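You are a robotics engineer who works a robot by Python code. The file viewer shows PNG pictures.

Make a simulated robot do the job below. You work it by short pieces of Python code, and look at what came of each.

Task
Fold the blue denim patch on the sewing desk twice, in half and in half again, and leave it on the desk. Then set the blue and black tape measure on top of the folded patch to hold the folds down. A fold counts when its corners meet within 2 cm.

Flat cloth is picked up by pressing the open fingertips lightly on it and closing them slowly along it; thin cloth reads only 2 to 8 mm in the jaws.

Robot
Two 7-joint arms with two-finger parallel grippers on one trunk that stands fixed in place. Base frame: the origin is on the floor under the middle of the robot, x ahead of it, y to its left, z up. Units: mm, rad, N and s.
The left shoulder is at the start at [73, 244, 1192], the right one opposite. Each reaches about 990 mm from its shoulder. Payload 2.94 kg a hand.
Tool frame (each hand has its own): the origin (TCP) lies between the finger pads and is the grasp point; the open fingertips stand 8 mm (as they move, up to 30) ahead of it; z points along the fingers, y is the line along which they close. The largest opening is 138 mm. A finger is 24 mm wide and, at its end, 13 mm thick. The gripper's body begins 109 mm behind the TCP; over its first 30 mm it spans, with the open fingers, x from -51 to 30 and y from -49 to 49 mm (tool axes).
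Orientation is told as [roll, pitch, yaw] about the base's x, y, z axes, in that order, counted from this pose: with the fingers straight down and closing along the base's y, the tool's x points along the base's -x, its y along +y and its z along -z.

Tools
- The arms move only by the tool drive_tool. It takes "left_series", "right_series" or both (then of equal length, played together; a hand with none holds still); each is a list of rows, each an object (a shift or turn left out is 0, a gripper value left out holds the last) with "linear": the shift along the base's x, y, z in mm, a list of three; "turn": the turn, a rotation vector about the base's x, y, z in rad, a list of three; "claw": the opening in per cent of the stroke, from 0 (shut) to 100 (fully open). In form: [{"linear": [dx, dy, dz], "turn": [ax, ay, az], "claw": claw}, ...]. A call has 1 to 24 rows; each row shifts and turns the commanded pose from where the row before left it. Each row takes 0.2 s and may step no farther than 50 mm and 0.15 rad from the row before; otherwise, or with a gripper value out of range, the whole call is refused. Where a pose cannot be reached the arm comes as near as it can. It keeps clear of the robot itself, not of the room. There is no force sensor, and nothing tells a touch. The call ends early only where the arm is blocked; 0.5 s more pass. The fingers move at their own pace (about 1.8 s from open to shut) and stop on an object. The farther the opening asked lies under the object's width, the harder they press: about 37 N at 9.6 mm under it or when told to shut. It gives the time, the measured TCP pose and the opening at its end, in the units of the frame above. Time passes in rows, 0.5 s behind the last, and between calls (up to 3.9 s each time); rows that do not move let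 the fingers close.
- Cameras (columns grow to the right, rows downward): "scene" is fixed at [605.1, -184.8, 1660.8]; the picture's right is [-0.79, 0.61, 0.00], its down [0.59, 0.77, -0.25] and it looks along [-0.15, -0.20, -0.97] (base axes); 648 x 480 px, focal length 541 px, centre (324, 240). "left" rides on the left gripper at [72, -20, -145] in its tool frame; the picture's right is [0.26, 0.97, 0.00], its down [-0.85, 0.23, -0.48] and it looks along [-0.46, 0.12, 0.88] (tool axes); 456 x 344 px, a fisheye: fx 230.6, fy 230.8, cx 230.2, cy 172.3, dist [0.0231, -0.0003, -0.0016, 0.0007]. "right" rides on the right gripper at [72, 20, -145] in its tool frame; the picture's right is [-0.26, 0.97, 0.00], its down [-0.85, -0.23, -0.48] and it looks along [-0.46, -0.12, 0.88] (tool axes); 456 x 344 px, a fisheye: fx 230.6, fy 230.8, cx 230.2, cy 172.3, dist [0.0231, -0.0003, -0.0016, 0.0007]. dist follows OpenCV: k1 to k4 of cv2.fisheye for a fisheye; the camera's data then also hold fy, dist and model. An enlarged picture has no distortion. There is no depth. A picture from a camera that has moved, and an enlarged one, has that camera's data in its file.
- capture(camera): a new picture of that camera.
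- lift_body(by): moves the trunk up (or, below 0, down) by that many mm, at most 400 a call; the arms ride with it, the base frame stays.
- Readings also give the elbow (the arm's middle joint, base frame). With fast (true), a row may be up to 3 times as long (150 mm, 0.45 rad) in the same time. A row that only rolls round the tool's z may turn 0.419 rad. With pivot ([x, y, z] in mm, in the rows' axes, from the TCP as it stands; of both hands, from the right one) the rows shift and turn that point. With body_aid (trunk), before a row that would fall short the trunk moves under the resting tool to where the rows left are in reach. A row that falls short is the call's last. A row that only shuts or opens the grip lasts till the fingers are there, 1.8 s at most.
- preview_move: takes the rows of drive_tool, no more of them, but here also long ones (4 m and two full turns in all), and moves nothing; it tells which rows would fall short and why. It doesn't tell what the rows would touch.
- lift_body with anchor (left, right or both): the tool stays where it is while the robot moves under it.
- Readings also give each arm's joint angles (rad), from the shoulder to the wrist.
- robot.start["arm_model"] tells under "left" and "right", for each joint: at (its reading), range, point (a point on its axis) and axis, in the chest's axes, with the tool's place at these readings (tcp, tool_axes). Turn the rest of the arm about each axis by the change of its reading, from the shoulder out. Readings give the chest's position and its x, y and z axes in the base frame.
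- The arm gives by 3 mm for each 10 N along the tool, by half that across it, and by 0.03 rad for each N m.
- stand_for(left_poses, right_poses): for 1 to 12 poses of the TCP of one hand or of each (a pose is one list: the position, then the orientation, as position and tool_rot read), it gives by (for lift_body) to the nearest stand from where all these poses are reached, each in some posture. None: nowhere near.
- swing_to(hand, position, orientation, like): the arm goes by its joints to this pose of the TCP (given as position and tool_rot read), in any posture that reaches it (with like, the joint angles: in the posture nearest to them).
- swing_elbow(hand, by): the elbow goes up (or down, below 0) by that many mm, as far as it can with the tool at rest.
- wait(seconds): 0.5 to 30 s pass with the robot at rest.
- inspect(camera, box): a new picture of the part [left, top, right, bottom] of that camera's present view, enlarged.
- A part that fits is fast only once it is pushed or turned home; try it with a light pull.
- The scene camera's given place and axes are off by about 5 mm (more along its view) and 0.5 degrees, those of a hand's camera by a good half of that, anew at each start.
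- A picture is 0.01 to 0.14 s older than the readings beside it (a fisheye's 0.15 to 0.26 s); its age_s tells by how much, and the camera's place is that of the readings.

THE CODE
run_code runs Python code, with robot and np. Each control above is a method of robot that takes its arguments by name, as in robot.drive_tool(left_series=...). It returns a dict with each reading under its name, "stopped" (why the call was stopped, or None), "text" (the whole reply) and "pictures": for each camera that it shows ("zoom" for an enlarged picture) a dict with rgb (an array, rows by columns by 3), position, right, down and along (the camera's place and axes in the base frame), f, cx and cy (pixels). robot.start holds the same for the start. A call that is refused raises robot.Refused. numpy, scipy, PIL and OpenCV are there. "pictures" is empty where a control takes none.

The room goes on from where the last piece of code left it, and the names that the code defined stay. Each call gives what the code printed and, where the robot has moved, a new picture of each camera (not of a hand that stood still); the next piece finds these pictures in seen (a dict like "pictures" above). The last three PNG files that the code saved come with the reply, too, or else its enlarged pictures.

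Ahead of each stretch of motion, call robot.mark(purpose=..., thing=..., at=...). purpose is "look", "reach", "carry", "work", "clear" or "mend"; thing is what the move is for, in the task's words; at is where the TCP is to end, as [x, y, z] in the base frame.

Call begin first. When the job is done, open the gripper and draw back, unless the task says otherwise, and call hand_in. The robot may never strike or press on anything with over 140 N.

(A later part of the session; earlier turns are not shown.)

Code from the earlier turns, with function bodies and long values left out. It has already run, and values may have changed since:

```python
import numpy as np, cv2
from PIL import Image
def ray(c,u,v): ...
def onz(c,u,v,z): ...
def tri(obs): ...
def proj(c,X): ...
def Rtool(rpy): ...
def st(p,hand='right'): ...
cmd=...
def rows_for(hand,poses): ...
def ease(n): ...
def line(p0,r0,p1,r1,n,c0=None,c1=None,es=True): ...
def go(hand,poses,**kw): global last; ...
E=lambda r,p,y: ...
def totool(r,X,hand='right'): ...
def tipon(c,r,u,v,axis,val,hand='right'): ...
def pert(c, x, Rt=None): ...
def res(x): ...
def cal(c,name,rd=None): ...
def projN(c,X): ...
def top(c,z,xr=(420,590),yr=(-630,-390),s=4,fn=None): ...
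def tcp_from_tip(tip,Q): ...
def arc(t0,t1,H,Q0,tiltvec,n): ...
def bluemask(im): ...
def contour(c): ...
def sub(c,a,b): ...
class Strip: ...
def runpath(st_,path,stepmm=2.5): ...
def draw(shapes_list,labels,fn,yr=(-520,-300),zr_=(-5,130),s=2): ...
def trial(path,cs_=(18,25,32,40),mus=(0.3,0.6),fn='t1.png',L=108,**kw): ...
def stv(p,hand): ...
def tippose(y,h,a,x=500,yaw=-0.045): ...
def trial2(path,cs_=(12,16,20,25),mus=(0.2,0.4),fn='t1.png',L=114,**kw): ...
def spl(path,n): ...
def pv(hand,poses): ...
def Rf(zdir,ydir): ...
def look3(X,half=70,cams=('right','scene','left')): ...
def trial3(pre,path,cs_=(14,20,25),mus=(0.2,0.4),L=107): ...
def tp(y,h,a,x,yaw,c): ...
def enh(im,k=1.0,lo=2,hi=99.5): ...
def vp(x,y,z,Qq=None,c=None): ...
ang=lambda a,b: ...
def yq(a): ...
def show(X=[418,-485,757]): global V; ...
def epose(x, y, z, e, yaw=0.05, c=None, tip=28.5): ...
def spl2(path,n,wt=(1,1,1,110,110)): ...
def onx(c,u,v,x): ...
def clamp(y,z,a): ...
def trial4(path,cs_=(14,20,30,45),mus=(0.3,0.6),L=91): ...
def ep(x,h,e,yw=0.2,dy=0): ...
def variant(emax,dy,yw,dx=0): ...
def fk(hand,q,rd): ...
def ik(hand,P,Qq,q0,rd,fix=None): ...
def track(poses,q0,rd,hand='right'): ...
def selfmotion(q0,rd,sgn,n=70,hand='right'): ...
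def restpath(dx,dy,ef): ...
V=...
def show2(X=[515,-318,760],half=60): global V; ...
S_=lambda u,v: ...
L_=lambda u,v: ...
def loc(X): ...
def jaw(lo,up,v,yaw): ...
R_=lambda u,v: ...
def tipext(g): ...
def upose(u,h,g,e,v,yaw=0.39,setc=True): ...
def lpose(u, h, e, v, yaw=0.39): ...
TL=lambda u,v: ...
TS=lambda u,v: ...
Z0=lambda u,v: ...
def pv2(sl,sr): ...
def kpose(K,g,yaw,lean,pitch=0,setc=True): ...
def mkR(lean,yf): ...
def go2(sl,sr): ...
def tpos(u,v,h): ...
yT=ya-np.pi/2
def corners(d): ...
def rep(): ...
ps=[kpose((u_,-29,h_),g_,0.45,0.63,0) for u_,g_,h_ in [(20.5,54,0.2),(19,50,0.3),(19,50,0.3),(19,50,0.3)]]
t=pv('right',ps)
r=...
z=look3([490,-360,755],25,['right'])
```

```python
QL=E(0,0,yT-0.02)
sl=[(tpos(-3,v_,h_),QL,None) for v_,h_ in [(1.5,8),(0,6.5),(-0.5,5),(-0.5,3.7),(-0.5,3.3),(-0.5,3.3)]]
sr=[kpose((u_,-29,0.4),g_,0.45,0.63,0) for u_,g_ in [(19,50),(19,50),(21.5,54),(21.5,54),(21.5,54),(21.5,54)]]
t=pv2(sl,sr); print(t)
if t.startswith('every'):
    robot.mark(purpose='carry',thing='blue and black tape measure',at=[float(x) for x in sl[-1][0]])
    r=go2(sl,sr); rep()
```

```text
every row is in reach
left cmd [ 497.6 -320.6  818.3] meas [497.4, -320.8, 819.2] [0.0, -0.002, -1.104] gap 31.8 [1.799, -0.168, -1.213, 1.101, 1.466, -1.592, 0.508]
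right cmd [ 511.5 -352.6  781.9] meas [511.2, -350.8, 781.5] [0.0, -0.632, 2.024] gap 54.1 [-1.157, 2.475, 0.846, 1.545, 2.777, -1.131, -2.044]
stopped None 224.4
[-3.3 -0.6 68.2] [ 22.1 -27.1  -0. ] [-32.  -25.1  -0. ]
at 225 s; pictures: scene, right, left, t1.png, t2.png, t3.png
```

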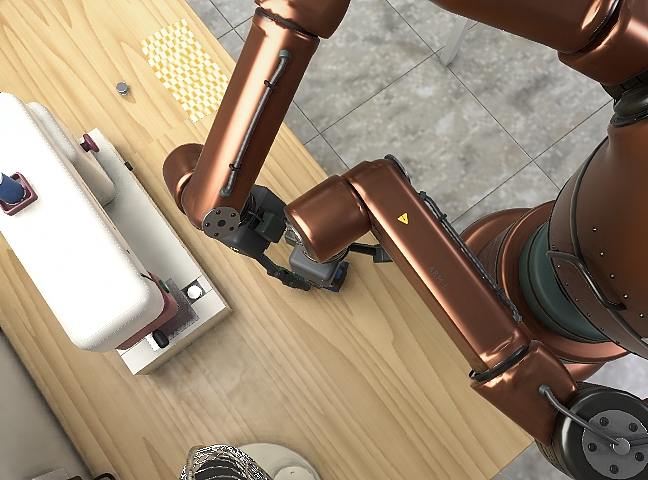

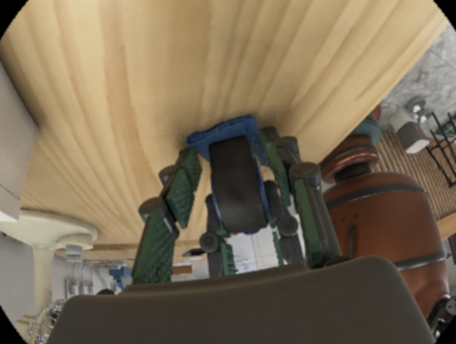

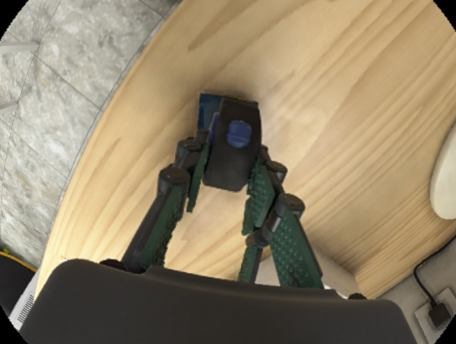

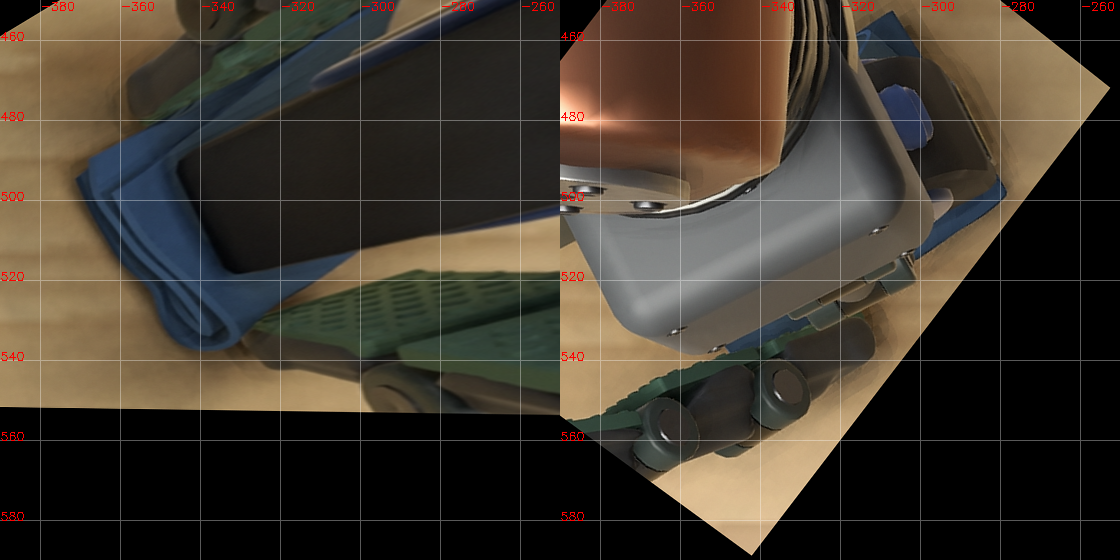

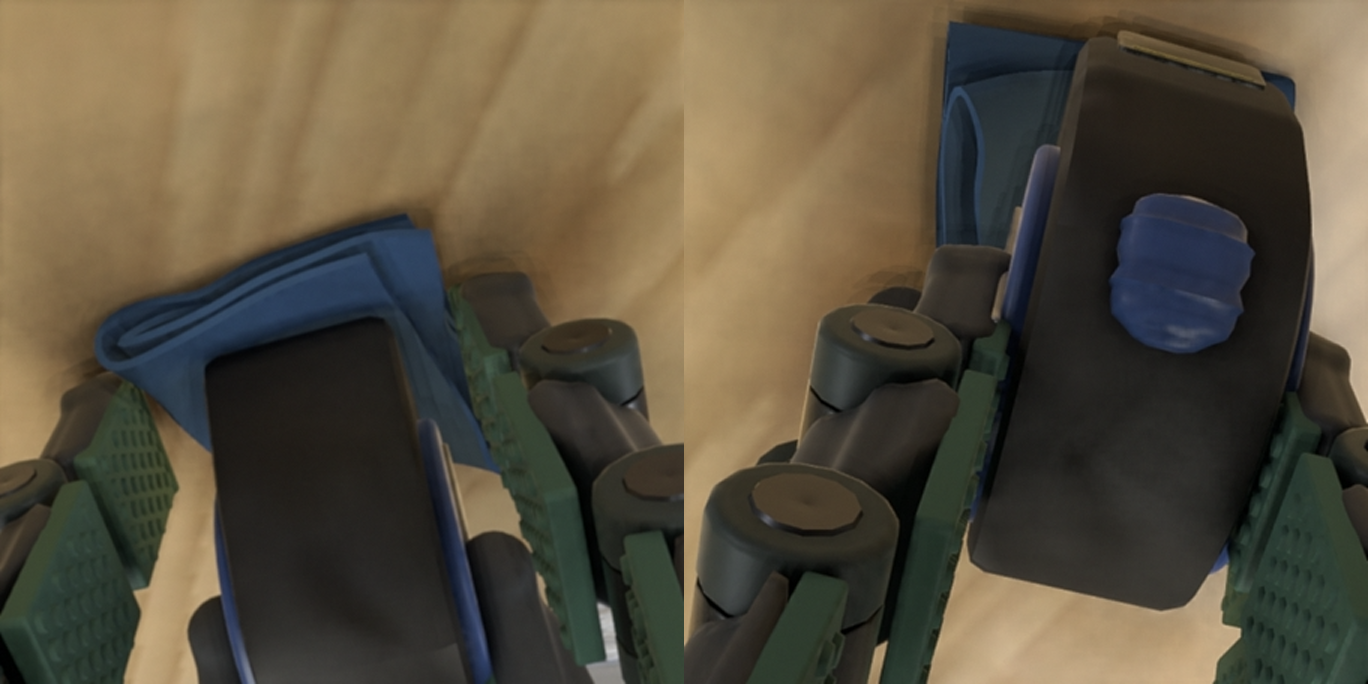

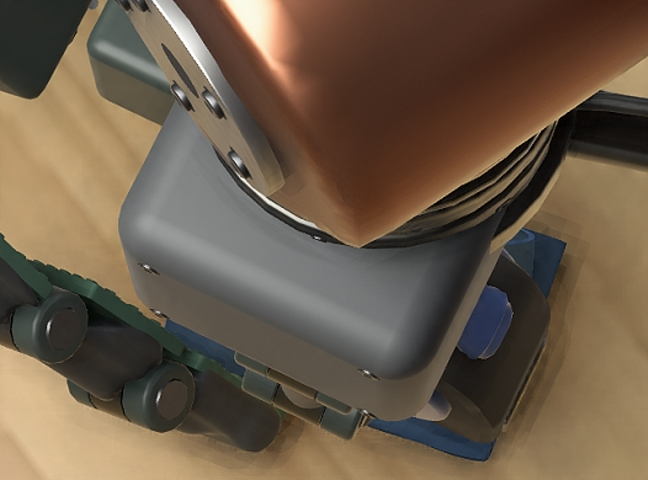

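```python
corners({'outer top':((368,253),756.5),'inner top':((430,229),755),'outer bottom':((406,213),751),'loop':((96,335),755)})
sr=[kpose((u_,v_,h_),g_,0.45,0.63,0) for u_,v_,h_,g_ in [(26,-29,1,62),(31,-30,2.5,72),(34,-36,11,78),(35,-48,28,80),(35,-68,55,80),(35,-92,85,80),(35,-112,108,80),(35,-120,116,80),(35,-120,116,80)]]
t=pv('right',sr); print(t)
print(r['right_elbow'] if 'right_elbow' in r else [k for k in r.keys()])
```

```text
outer top [ 498.5 -363.8  756.5] [-22.6 -39.1   5.5]
inner top [ 489.5 -367.9  755. ] [-32.4 -38.5   4. ]
outer bottom [ 492.2 -366.8  751. ] [-29.5 -38.7   0. ]
loop [ 537.4 -340.1  755. ] [ 22.9 -36.5   4. ]
every row is in reach
[302.5, -507.3, 1214.6]
at 225 s; pictures: scene
```

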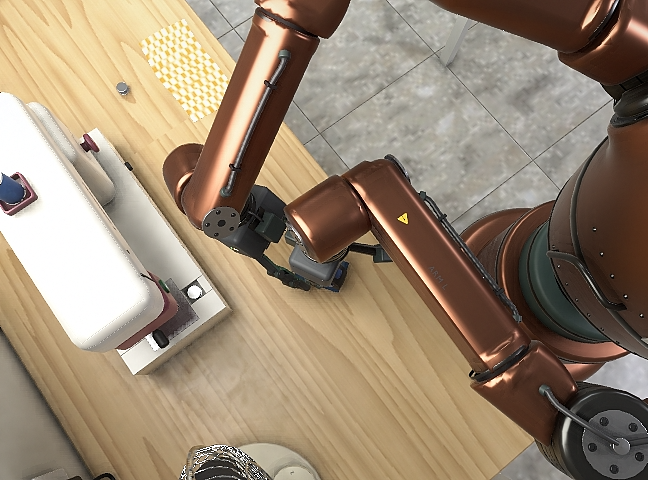

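```python
sr=[kpose((u_,v_,h_),g_,0.45,0.63,0) for u_,v_,h_,g_ in [(26,-29,1,62),(31,-30,2.5,72),(34,-36,11,78),(34,-48,28,80),(27,-67,52,80),(14,-88,78,80),(4,-102,97,80),(0,-107,104,80),(0,-107,104,80)]]
sl=[(tpos(-3,-0.5,h_),QL,c_) for h_,c_ in [(3.3,20),(3.3,20),(3.3,20),(3.6,24),(4,28),(4.2,34),(4.5,42),(4.5,50),(4.5,50)]]
t=pv2(sl,sr); print(t)
if t.startswith('every'):
    robot.mark(purpose='clear',thing='blue and black tape measure',at=[float(x) for x in sr[-1][0]])
    r=go2(sl,sr); show2([497,-325,765],65)
```

```text
every row is in reach
left cmd [ 497.6 -320.6  819.5] meas [495.8, -321.1, 820.2] [0.001, 0.002, -1.104] gap 68.3 [1.799, -0.169, -1.213, 1.1, 1.468, -1.595, 0.51]
right cmd [ 516.7 -435.3  882.7] meas [515.0, -433.3, 883.2] [0.003, -0.632, 2.019] gap 79.5 [-1.014, 2.335, 0.852, 1.405, 2.723, -1.447, -2.033]
stopped None 227.0
at 227 s; pictures: scene, right, left, t1.png, t2.png, t3.png
```

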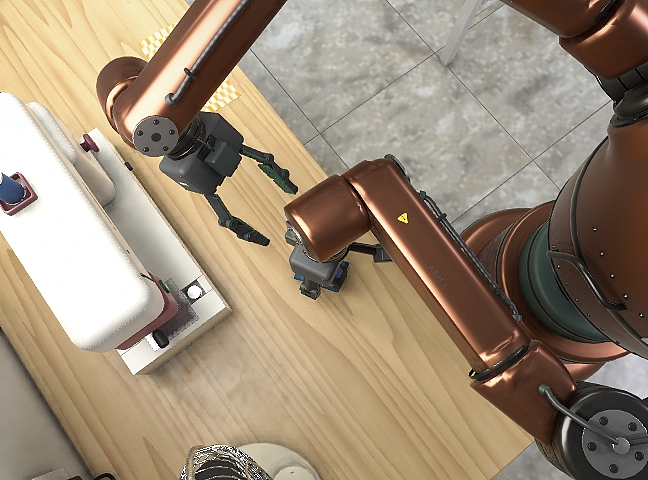

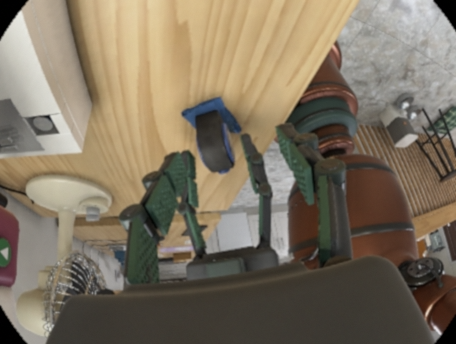

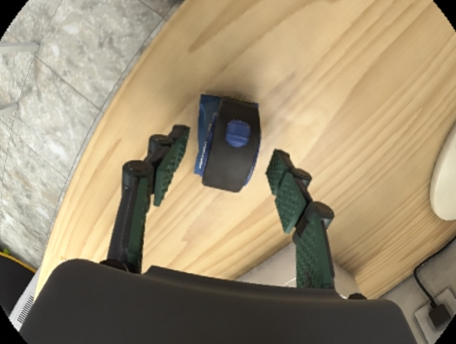

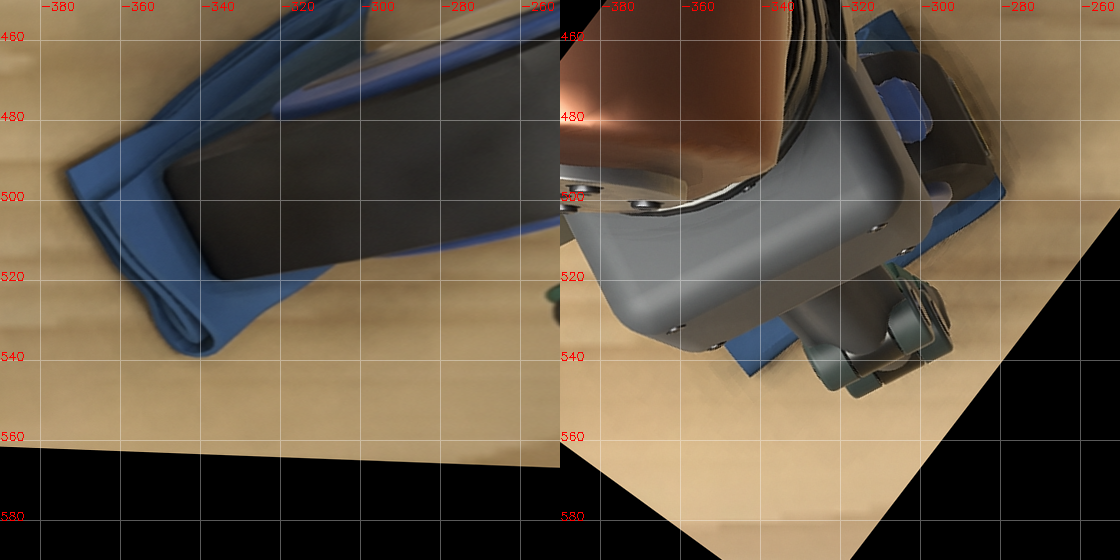

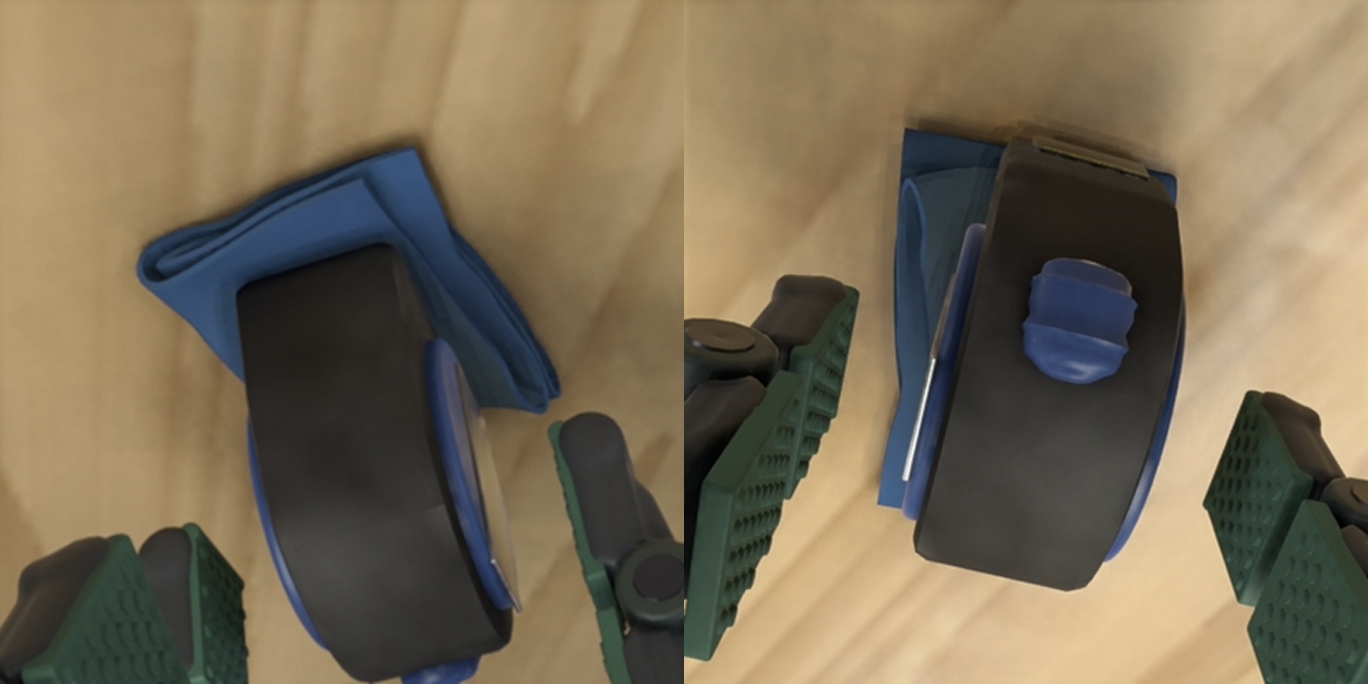

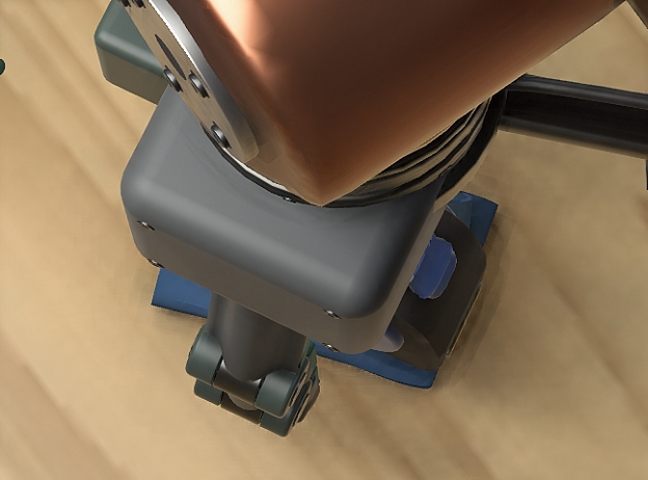

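```python
p0=cmd['left'][0]
off=[(0,0,12),(0,0,38),(-2,6,68),(-10,28,98),(-22,62,120),(-36,102,134),(-48,138,140),(-54,156,142),(-54,156,142)]
sl=[(p0+np.array(o),QL,c_) for o,c_ in zip(off,[52,56,60,64,68,70,70,70,70])]
t=pv('left',sl); print(t)
if t.startswith('every'):
    robot.mark(purpose='clear',thing='blue and black tape measure',at=[float(x) for x in sl[-1][0]])
    r=go('left',sl); show2([497,-325,765],65)
```

```text
every row is in reach
stopped None cmd [ 443.6 -164.6  961.5] meas [440.8, -162.7, 961.8] [0.003, 0.002, -1.106] gap 96.8 t 229.7
at 230 s; pictures: scene, left, t1.png, t2.png, t3.png
```

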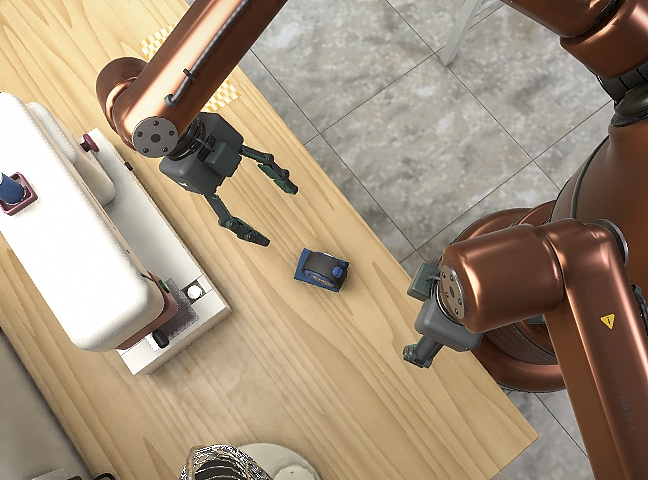

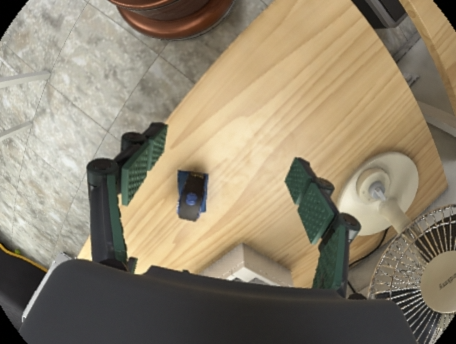

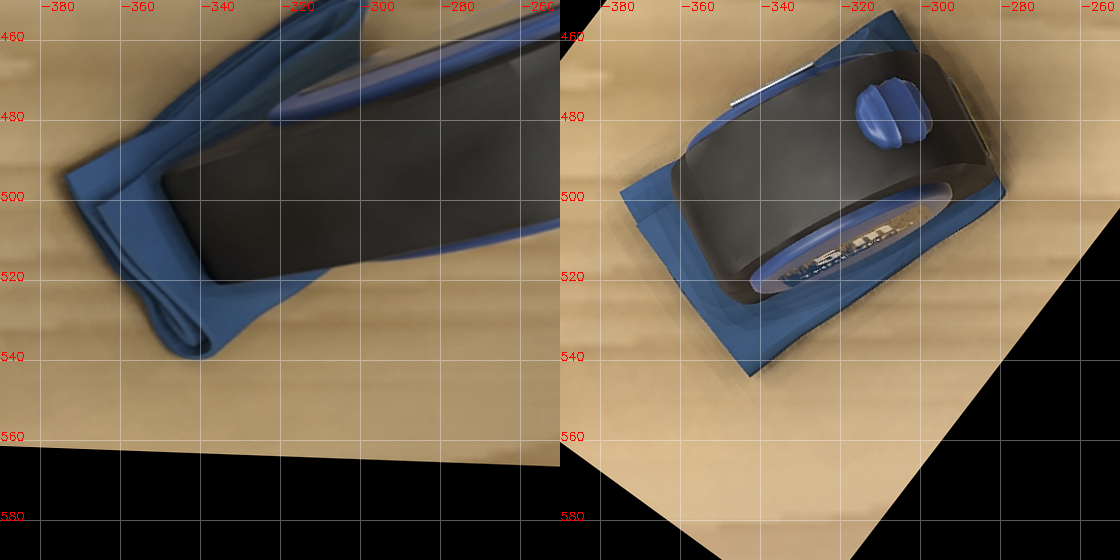

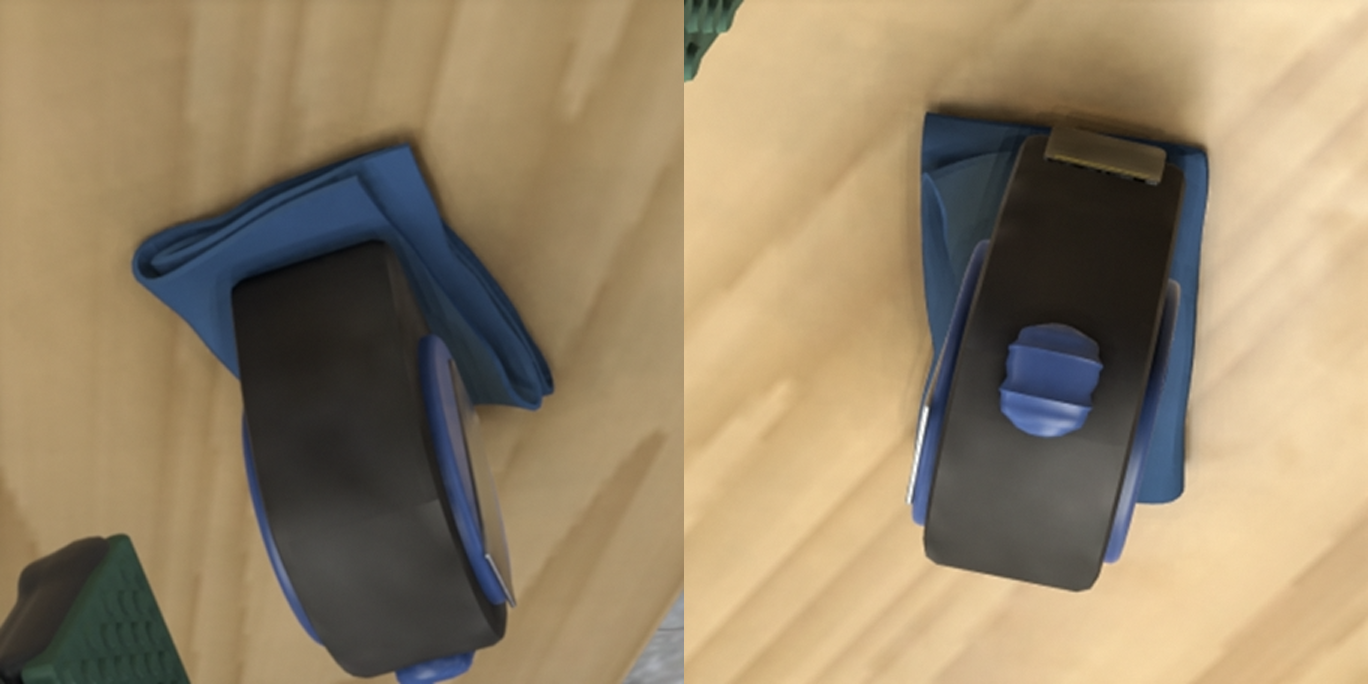

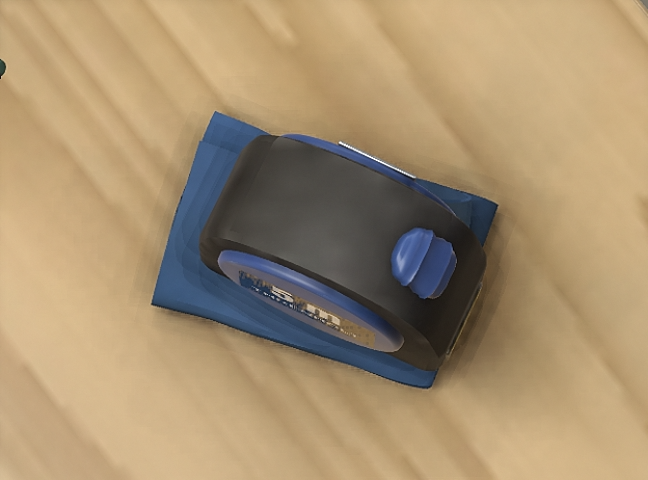

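```python
a,ea=tri([R_(358,174),S_(199,141)]); b,eb=tri([R_(410,144),S_(215,111)])
c,ec=tri([R_(553,392),S_(497,205),L_(927,113)]); d,ed=tri([R_(538,408),L_(925,175)])
for n,x,e in [('outer top',a,ea),('inner top',b,eb),('tube bottom',c,ec),('tube top',d,ed)]: print(n,loc(x),e)
print('open corners',np.linalg.norm(a-b),'tube ends',np.linalg.norm(c-d))
print('on plane', loc(onz(*S_(199,141),757)),loc(onz(*S_(215,111),755)),loc(onz(*S_(497,205),753)),loc(onz(*L_(927,113),753)),loc(onz(*L_(925,175),757)))
s0=V['scene']['rgb'].astype(float)
r=robot.wait(seconds=3)
show2([497,-325,765],65)
print('zoom change',np.abs(V['scene']['rgb'].astype(float)-s0).mean())
now=robot.capture(camera='scene')['pictures']['scene']['rgb']
Image.fromarray(np.hstack([robot.start['pictures']['scene']['rgb'],now])).save('t1.png')
z=look3([497,-360,755],32,['right'])
Image.fromarray(cv2.resize(z['right']['rgb'],None,fx=2,fy=2,interpolation=cv2.INTER_CUBIC)).save('t2.png')
```

```text
outer top [-20.2 -47.9   8.5] [2.2, 2.2]
inner top [-30.2 -48.    5.6] [2.1, 2.1]
tube bottom [-37.1  34.    5.1] [2.8, 1.6, 1.9]
tube top [-34.7  27.   13.9] [1.8, 1.8]
open corners 10.408174060167978 tube ends 11.509576812795355
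on plane [-18.6 -48.9   6. ] [-28.5 -48.8   4. ] [-36.8  32.5   2. ] [-35.7  33.1   2. ] [-33.8  21.9   6. ]
zoom change 1.0037508573388203
at 233 s; pictures: scene, t3.png, t1.png, t2.png
```

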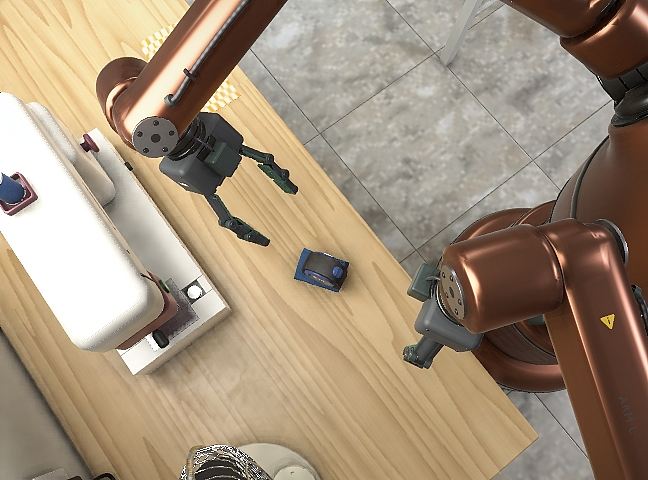

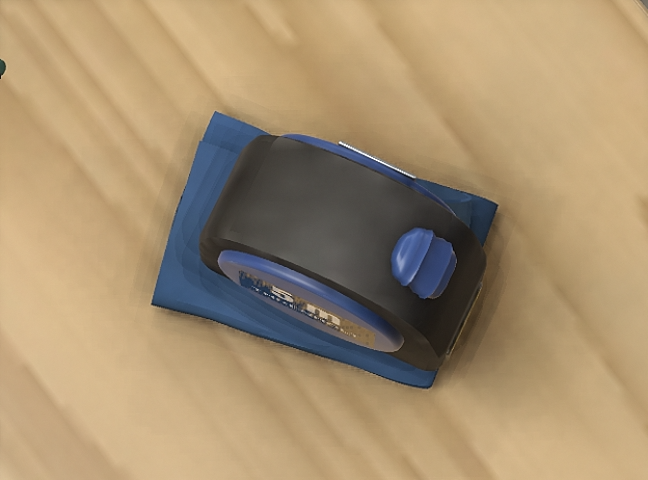

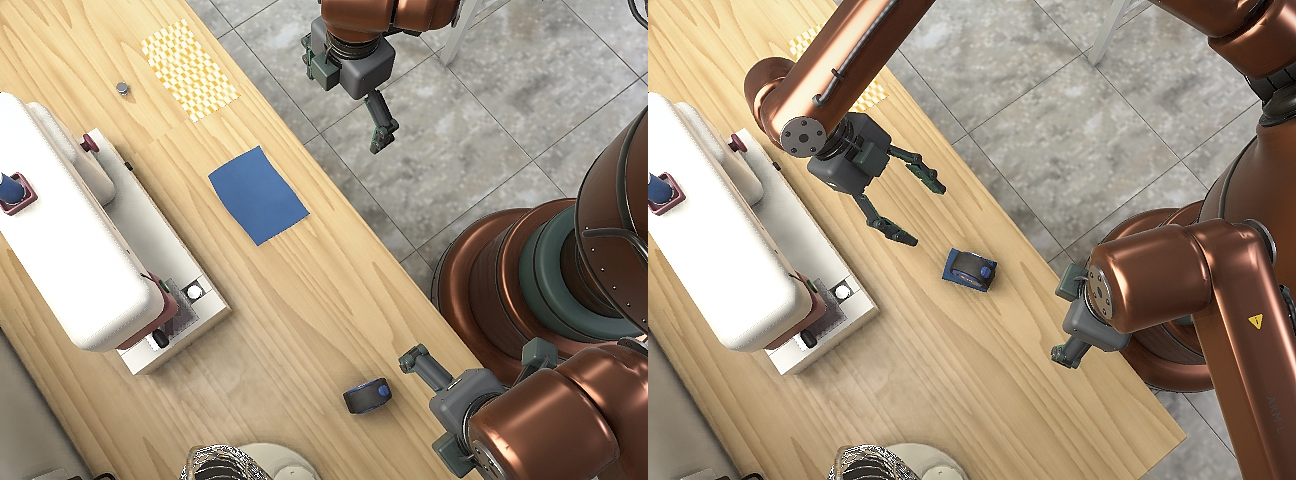

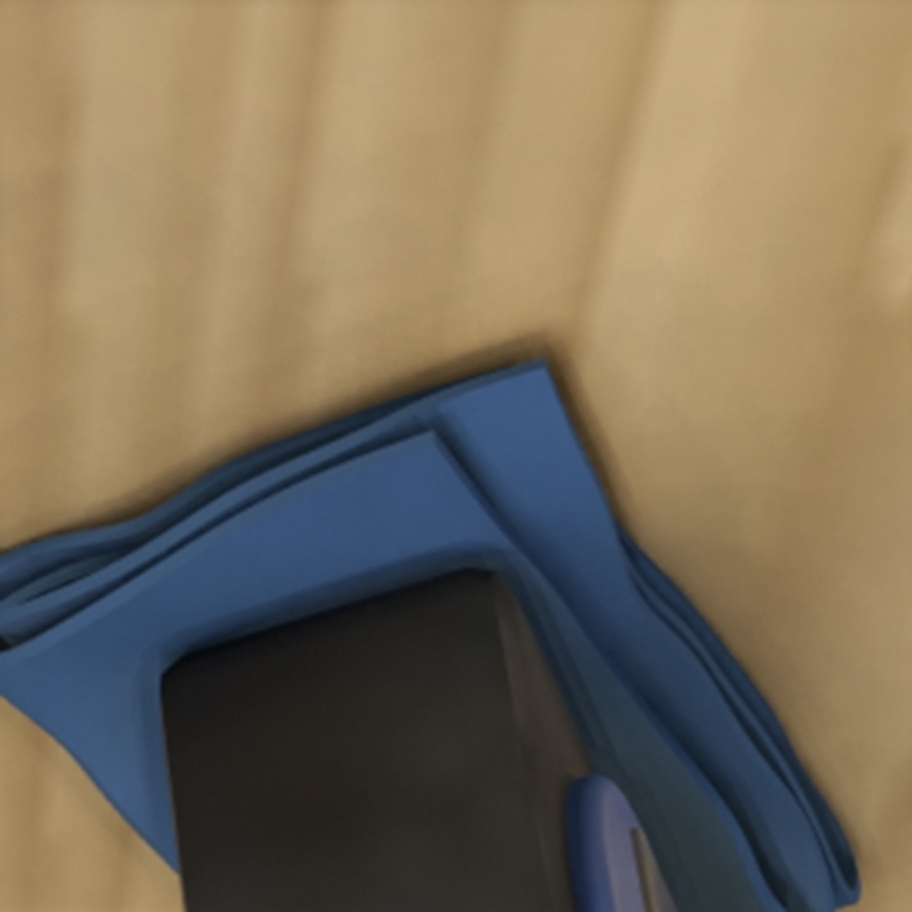

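Request:
hand_in()

```text
Handed in.
```

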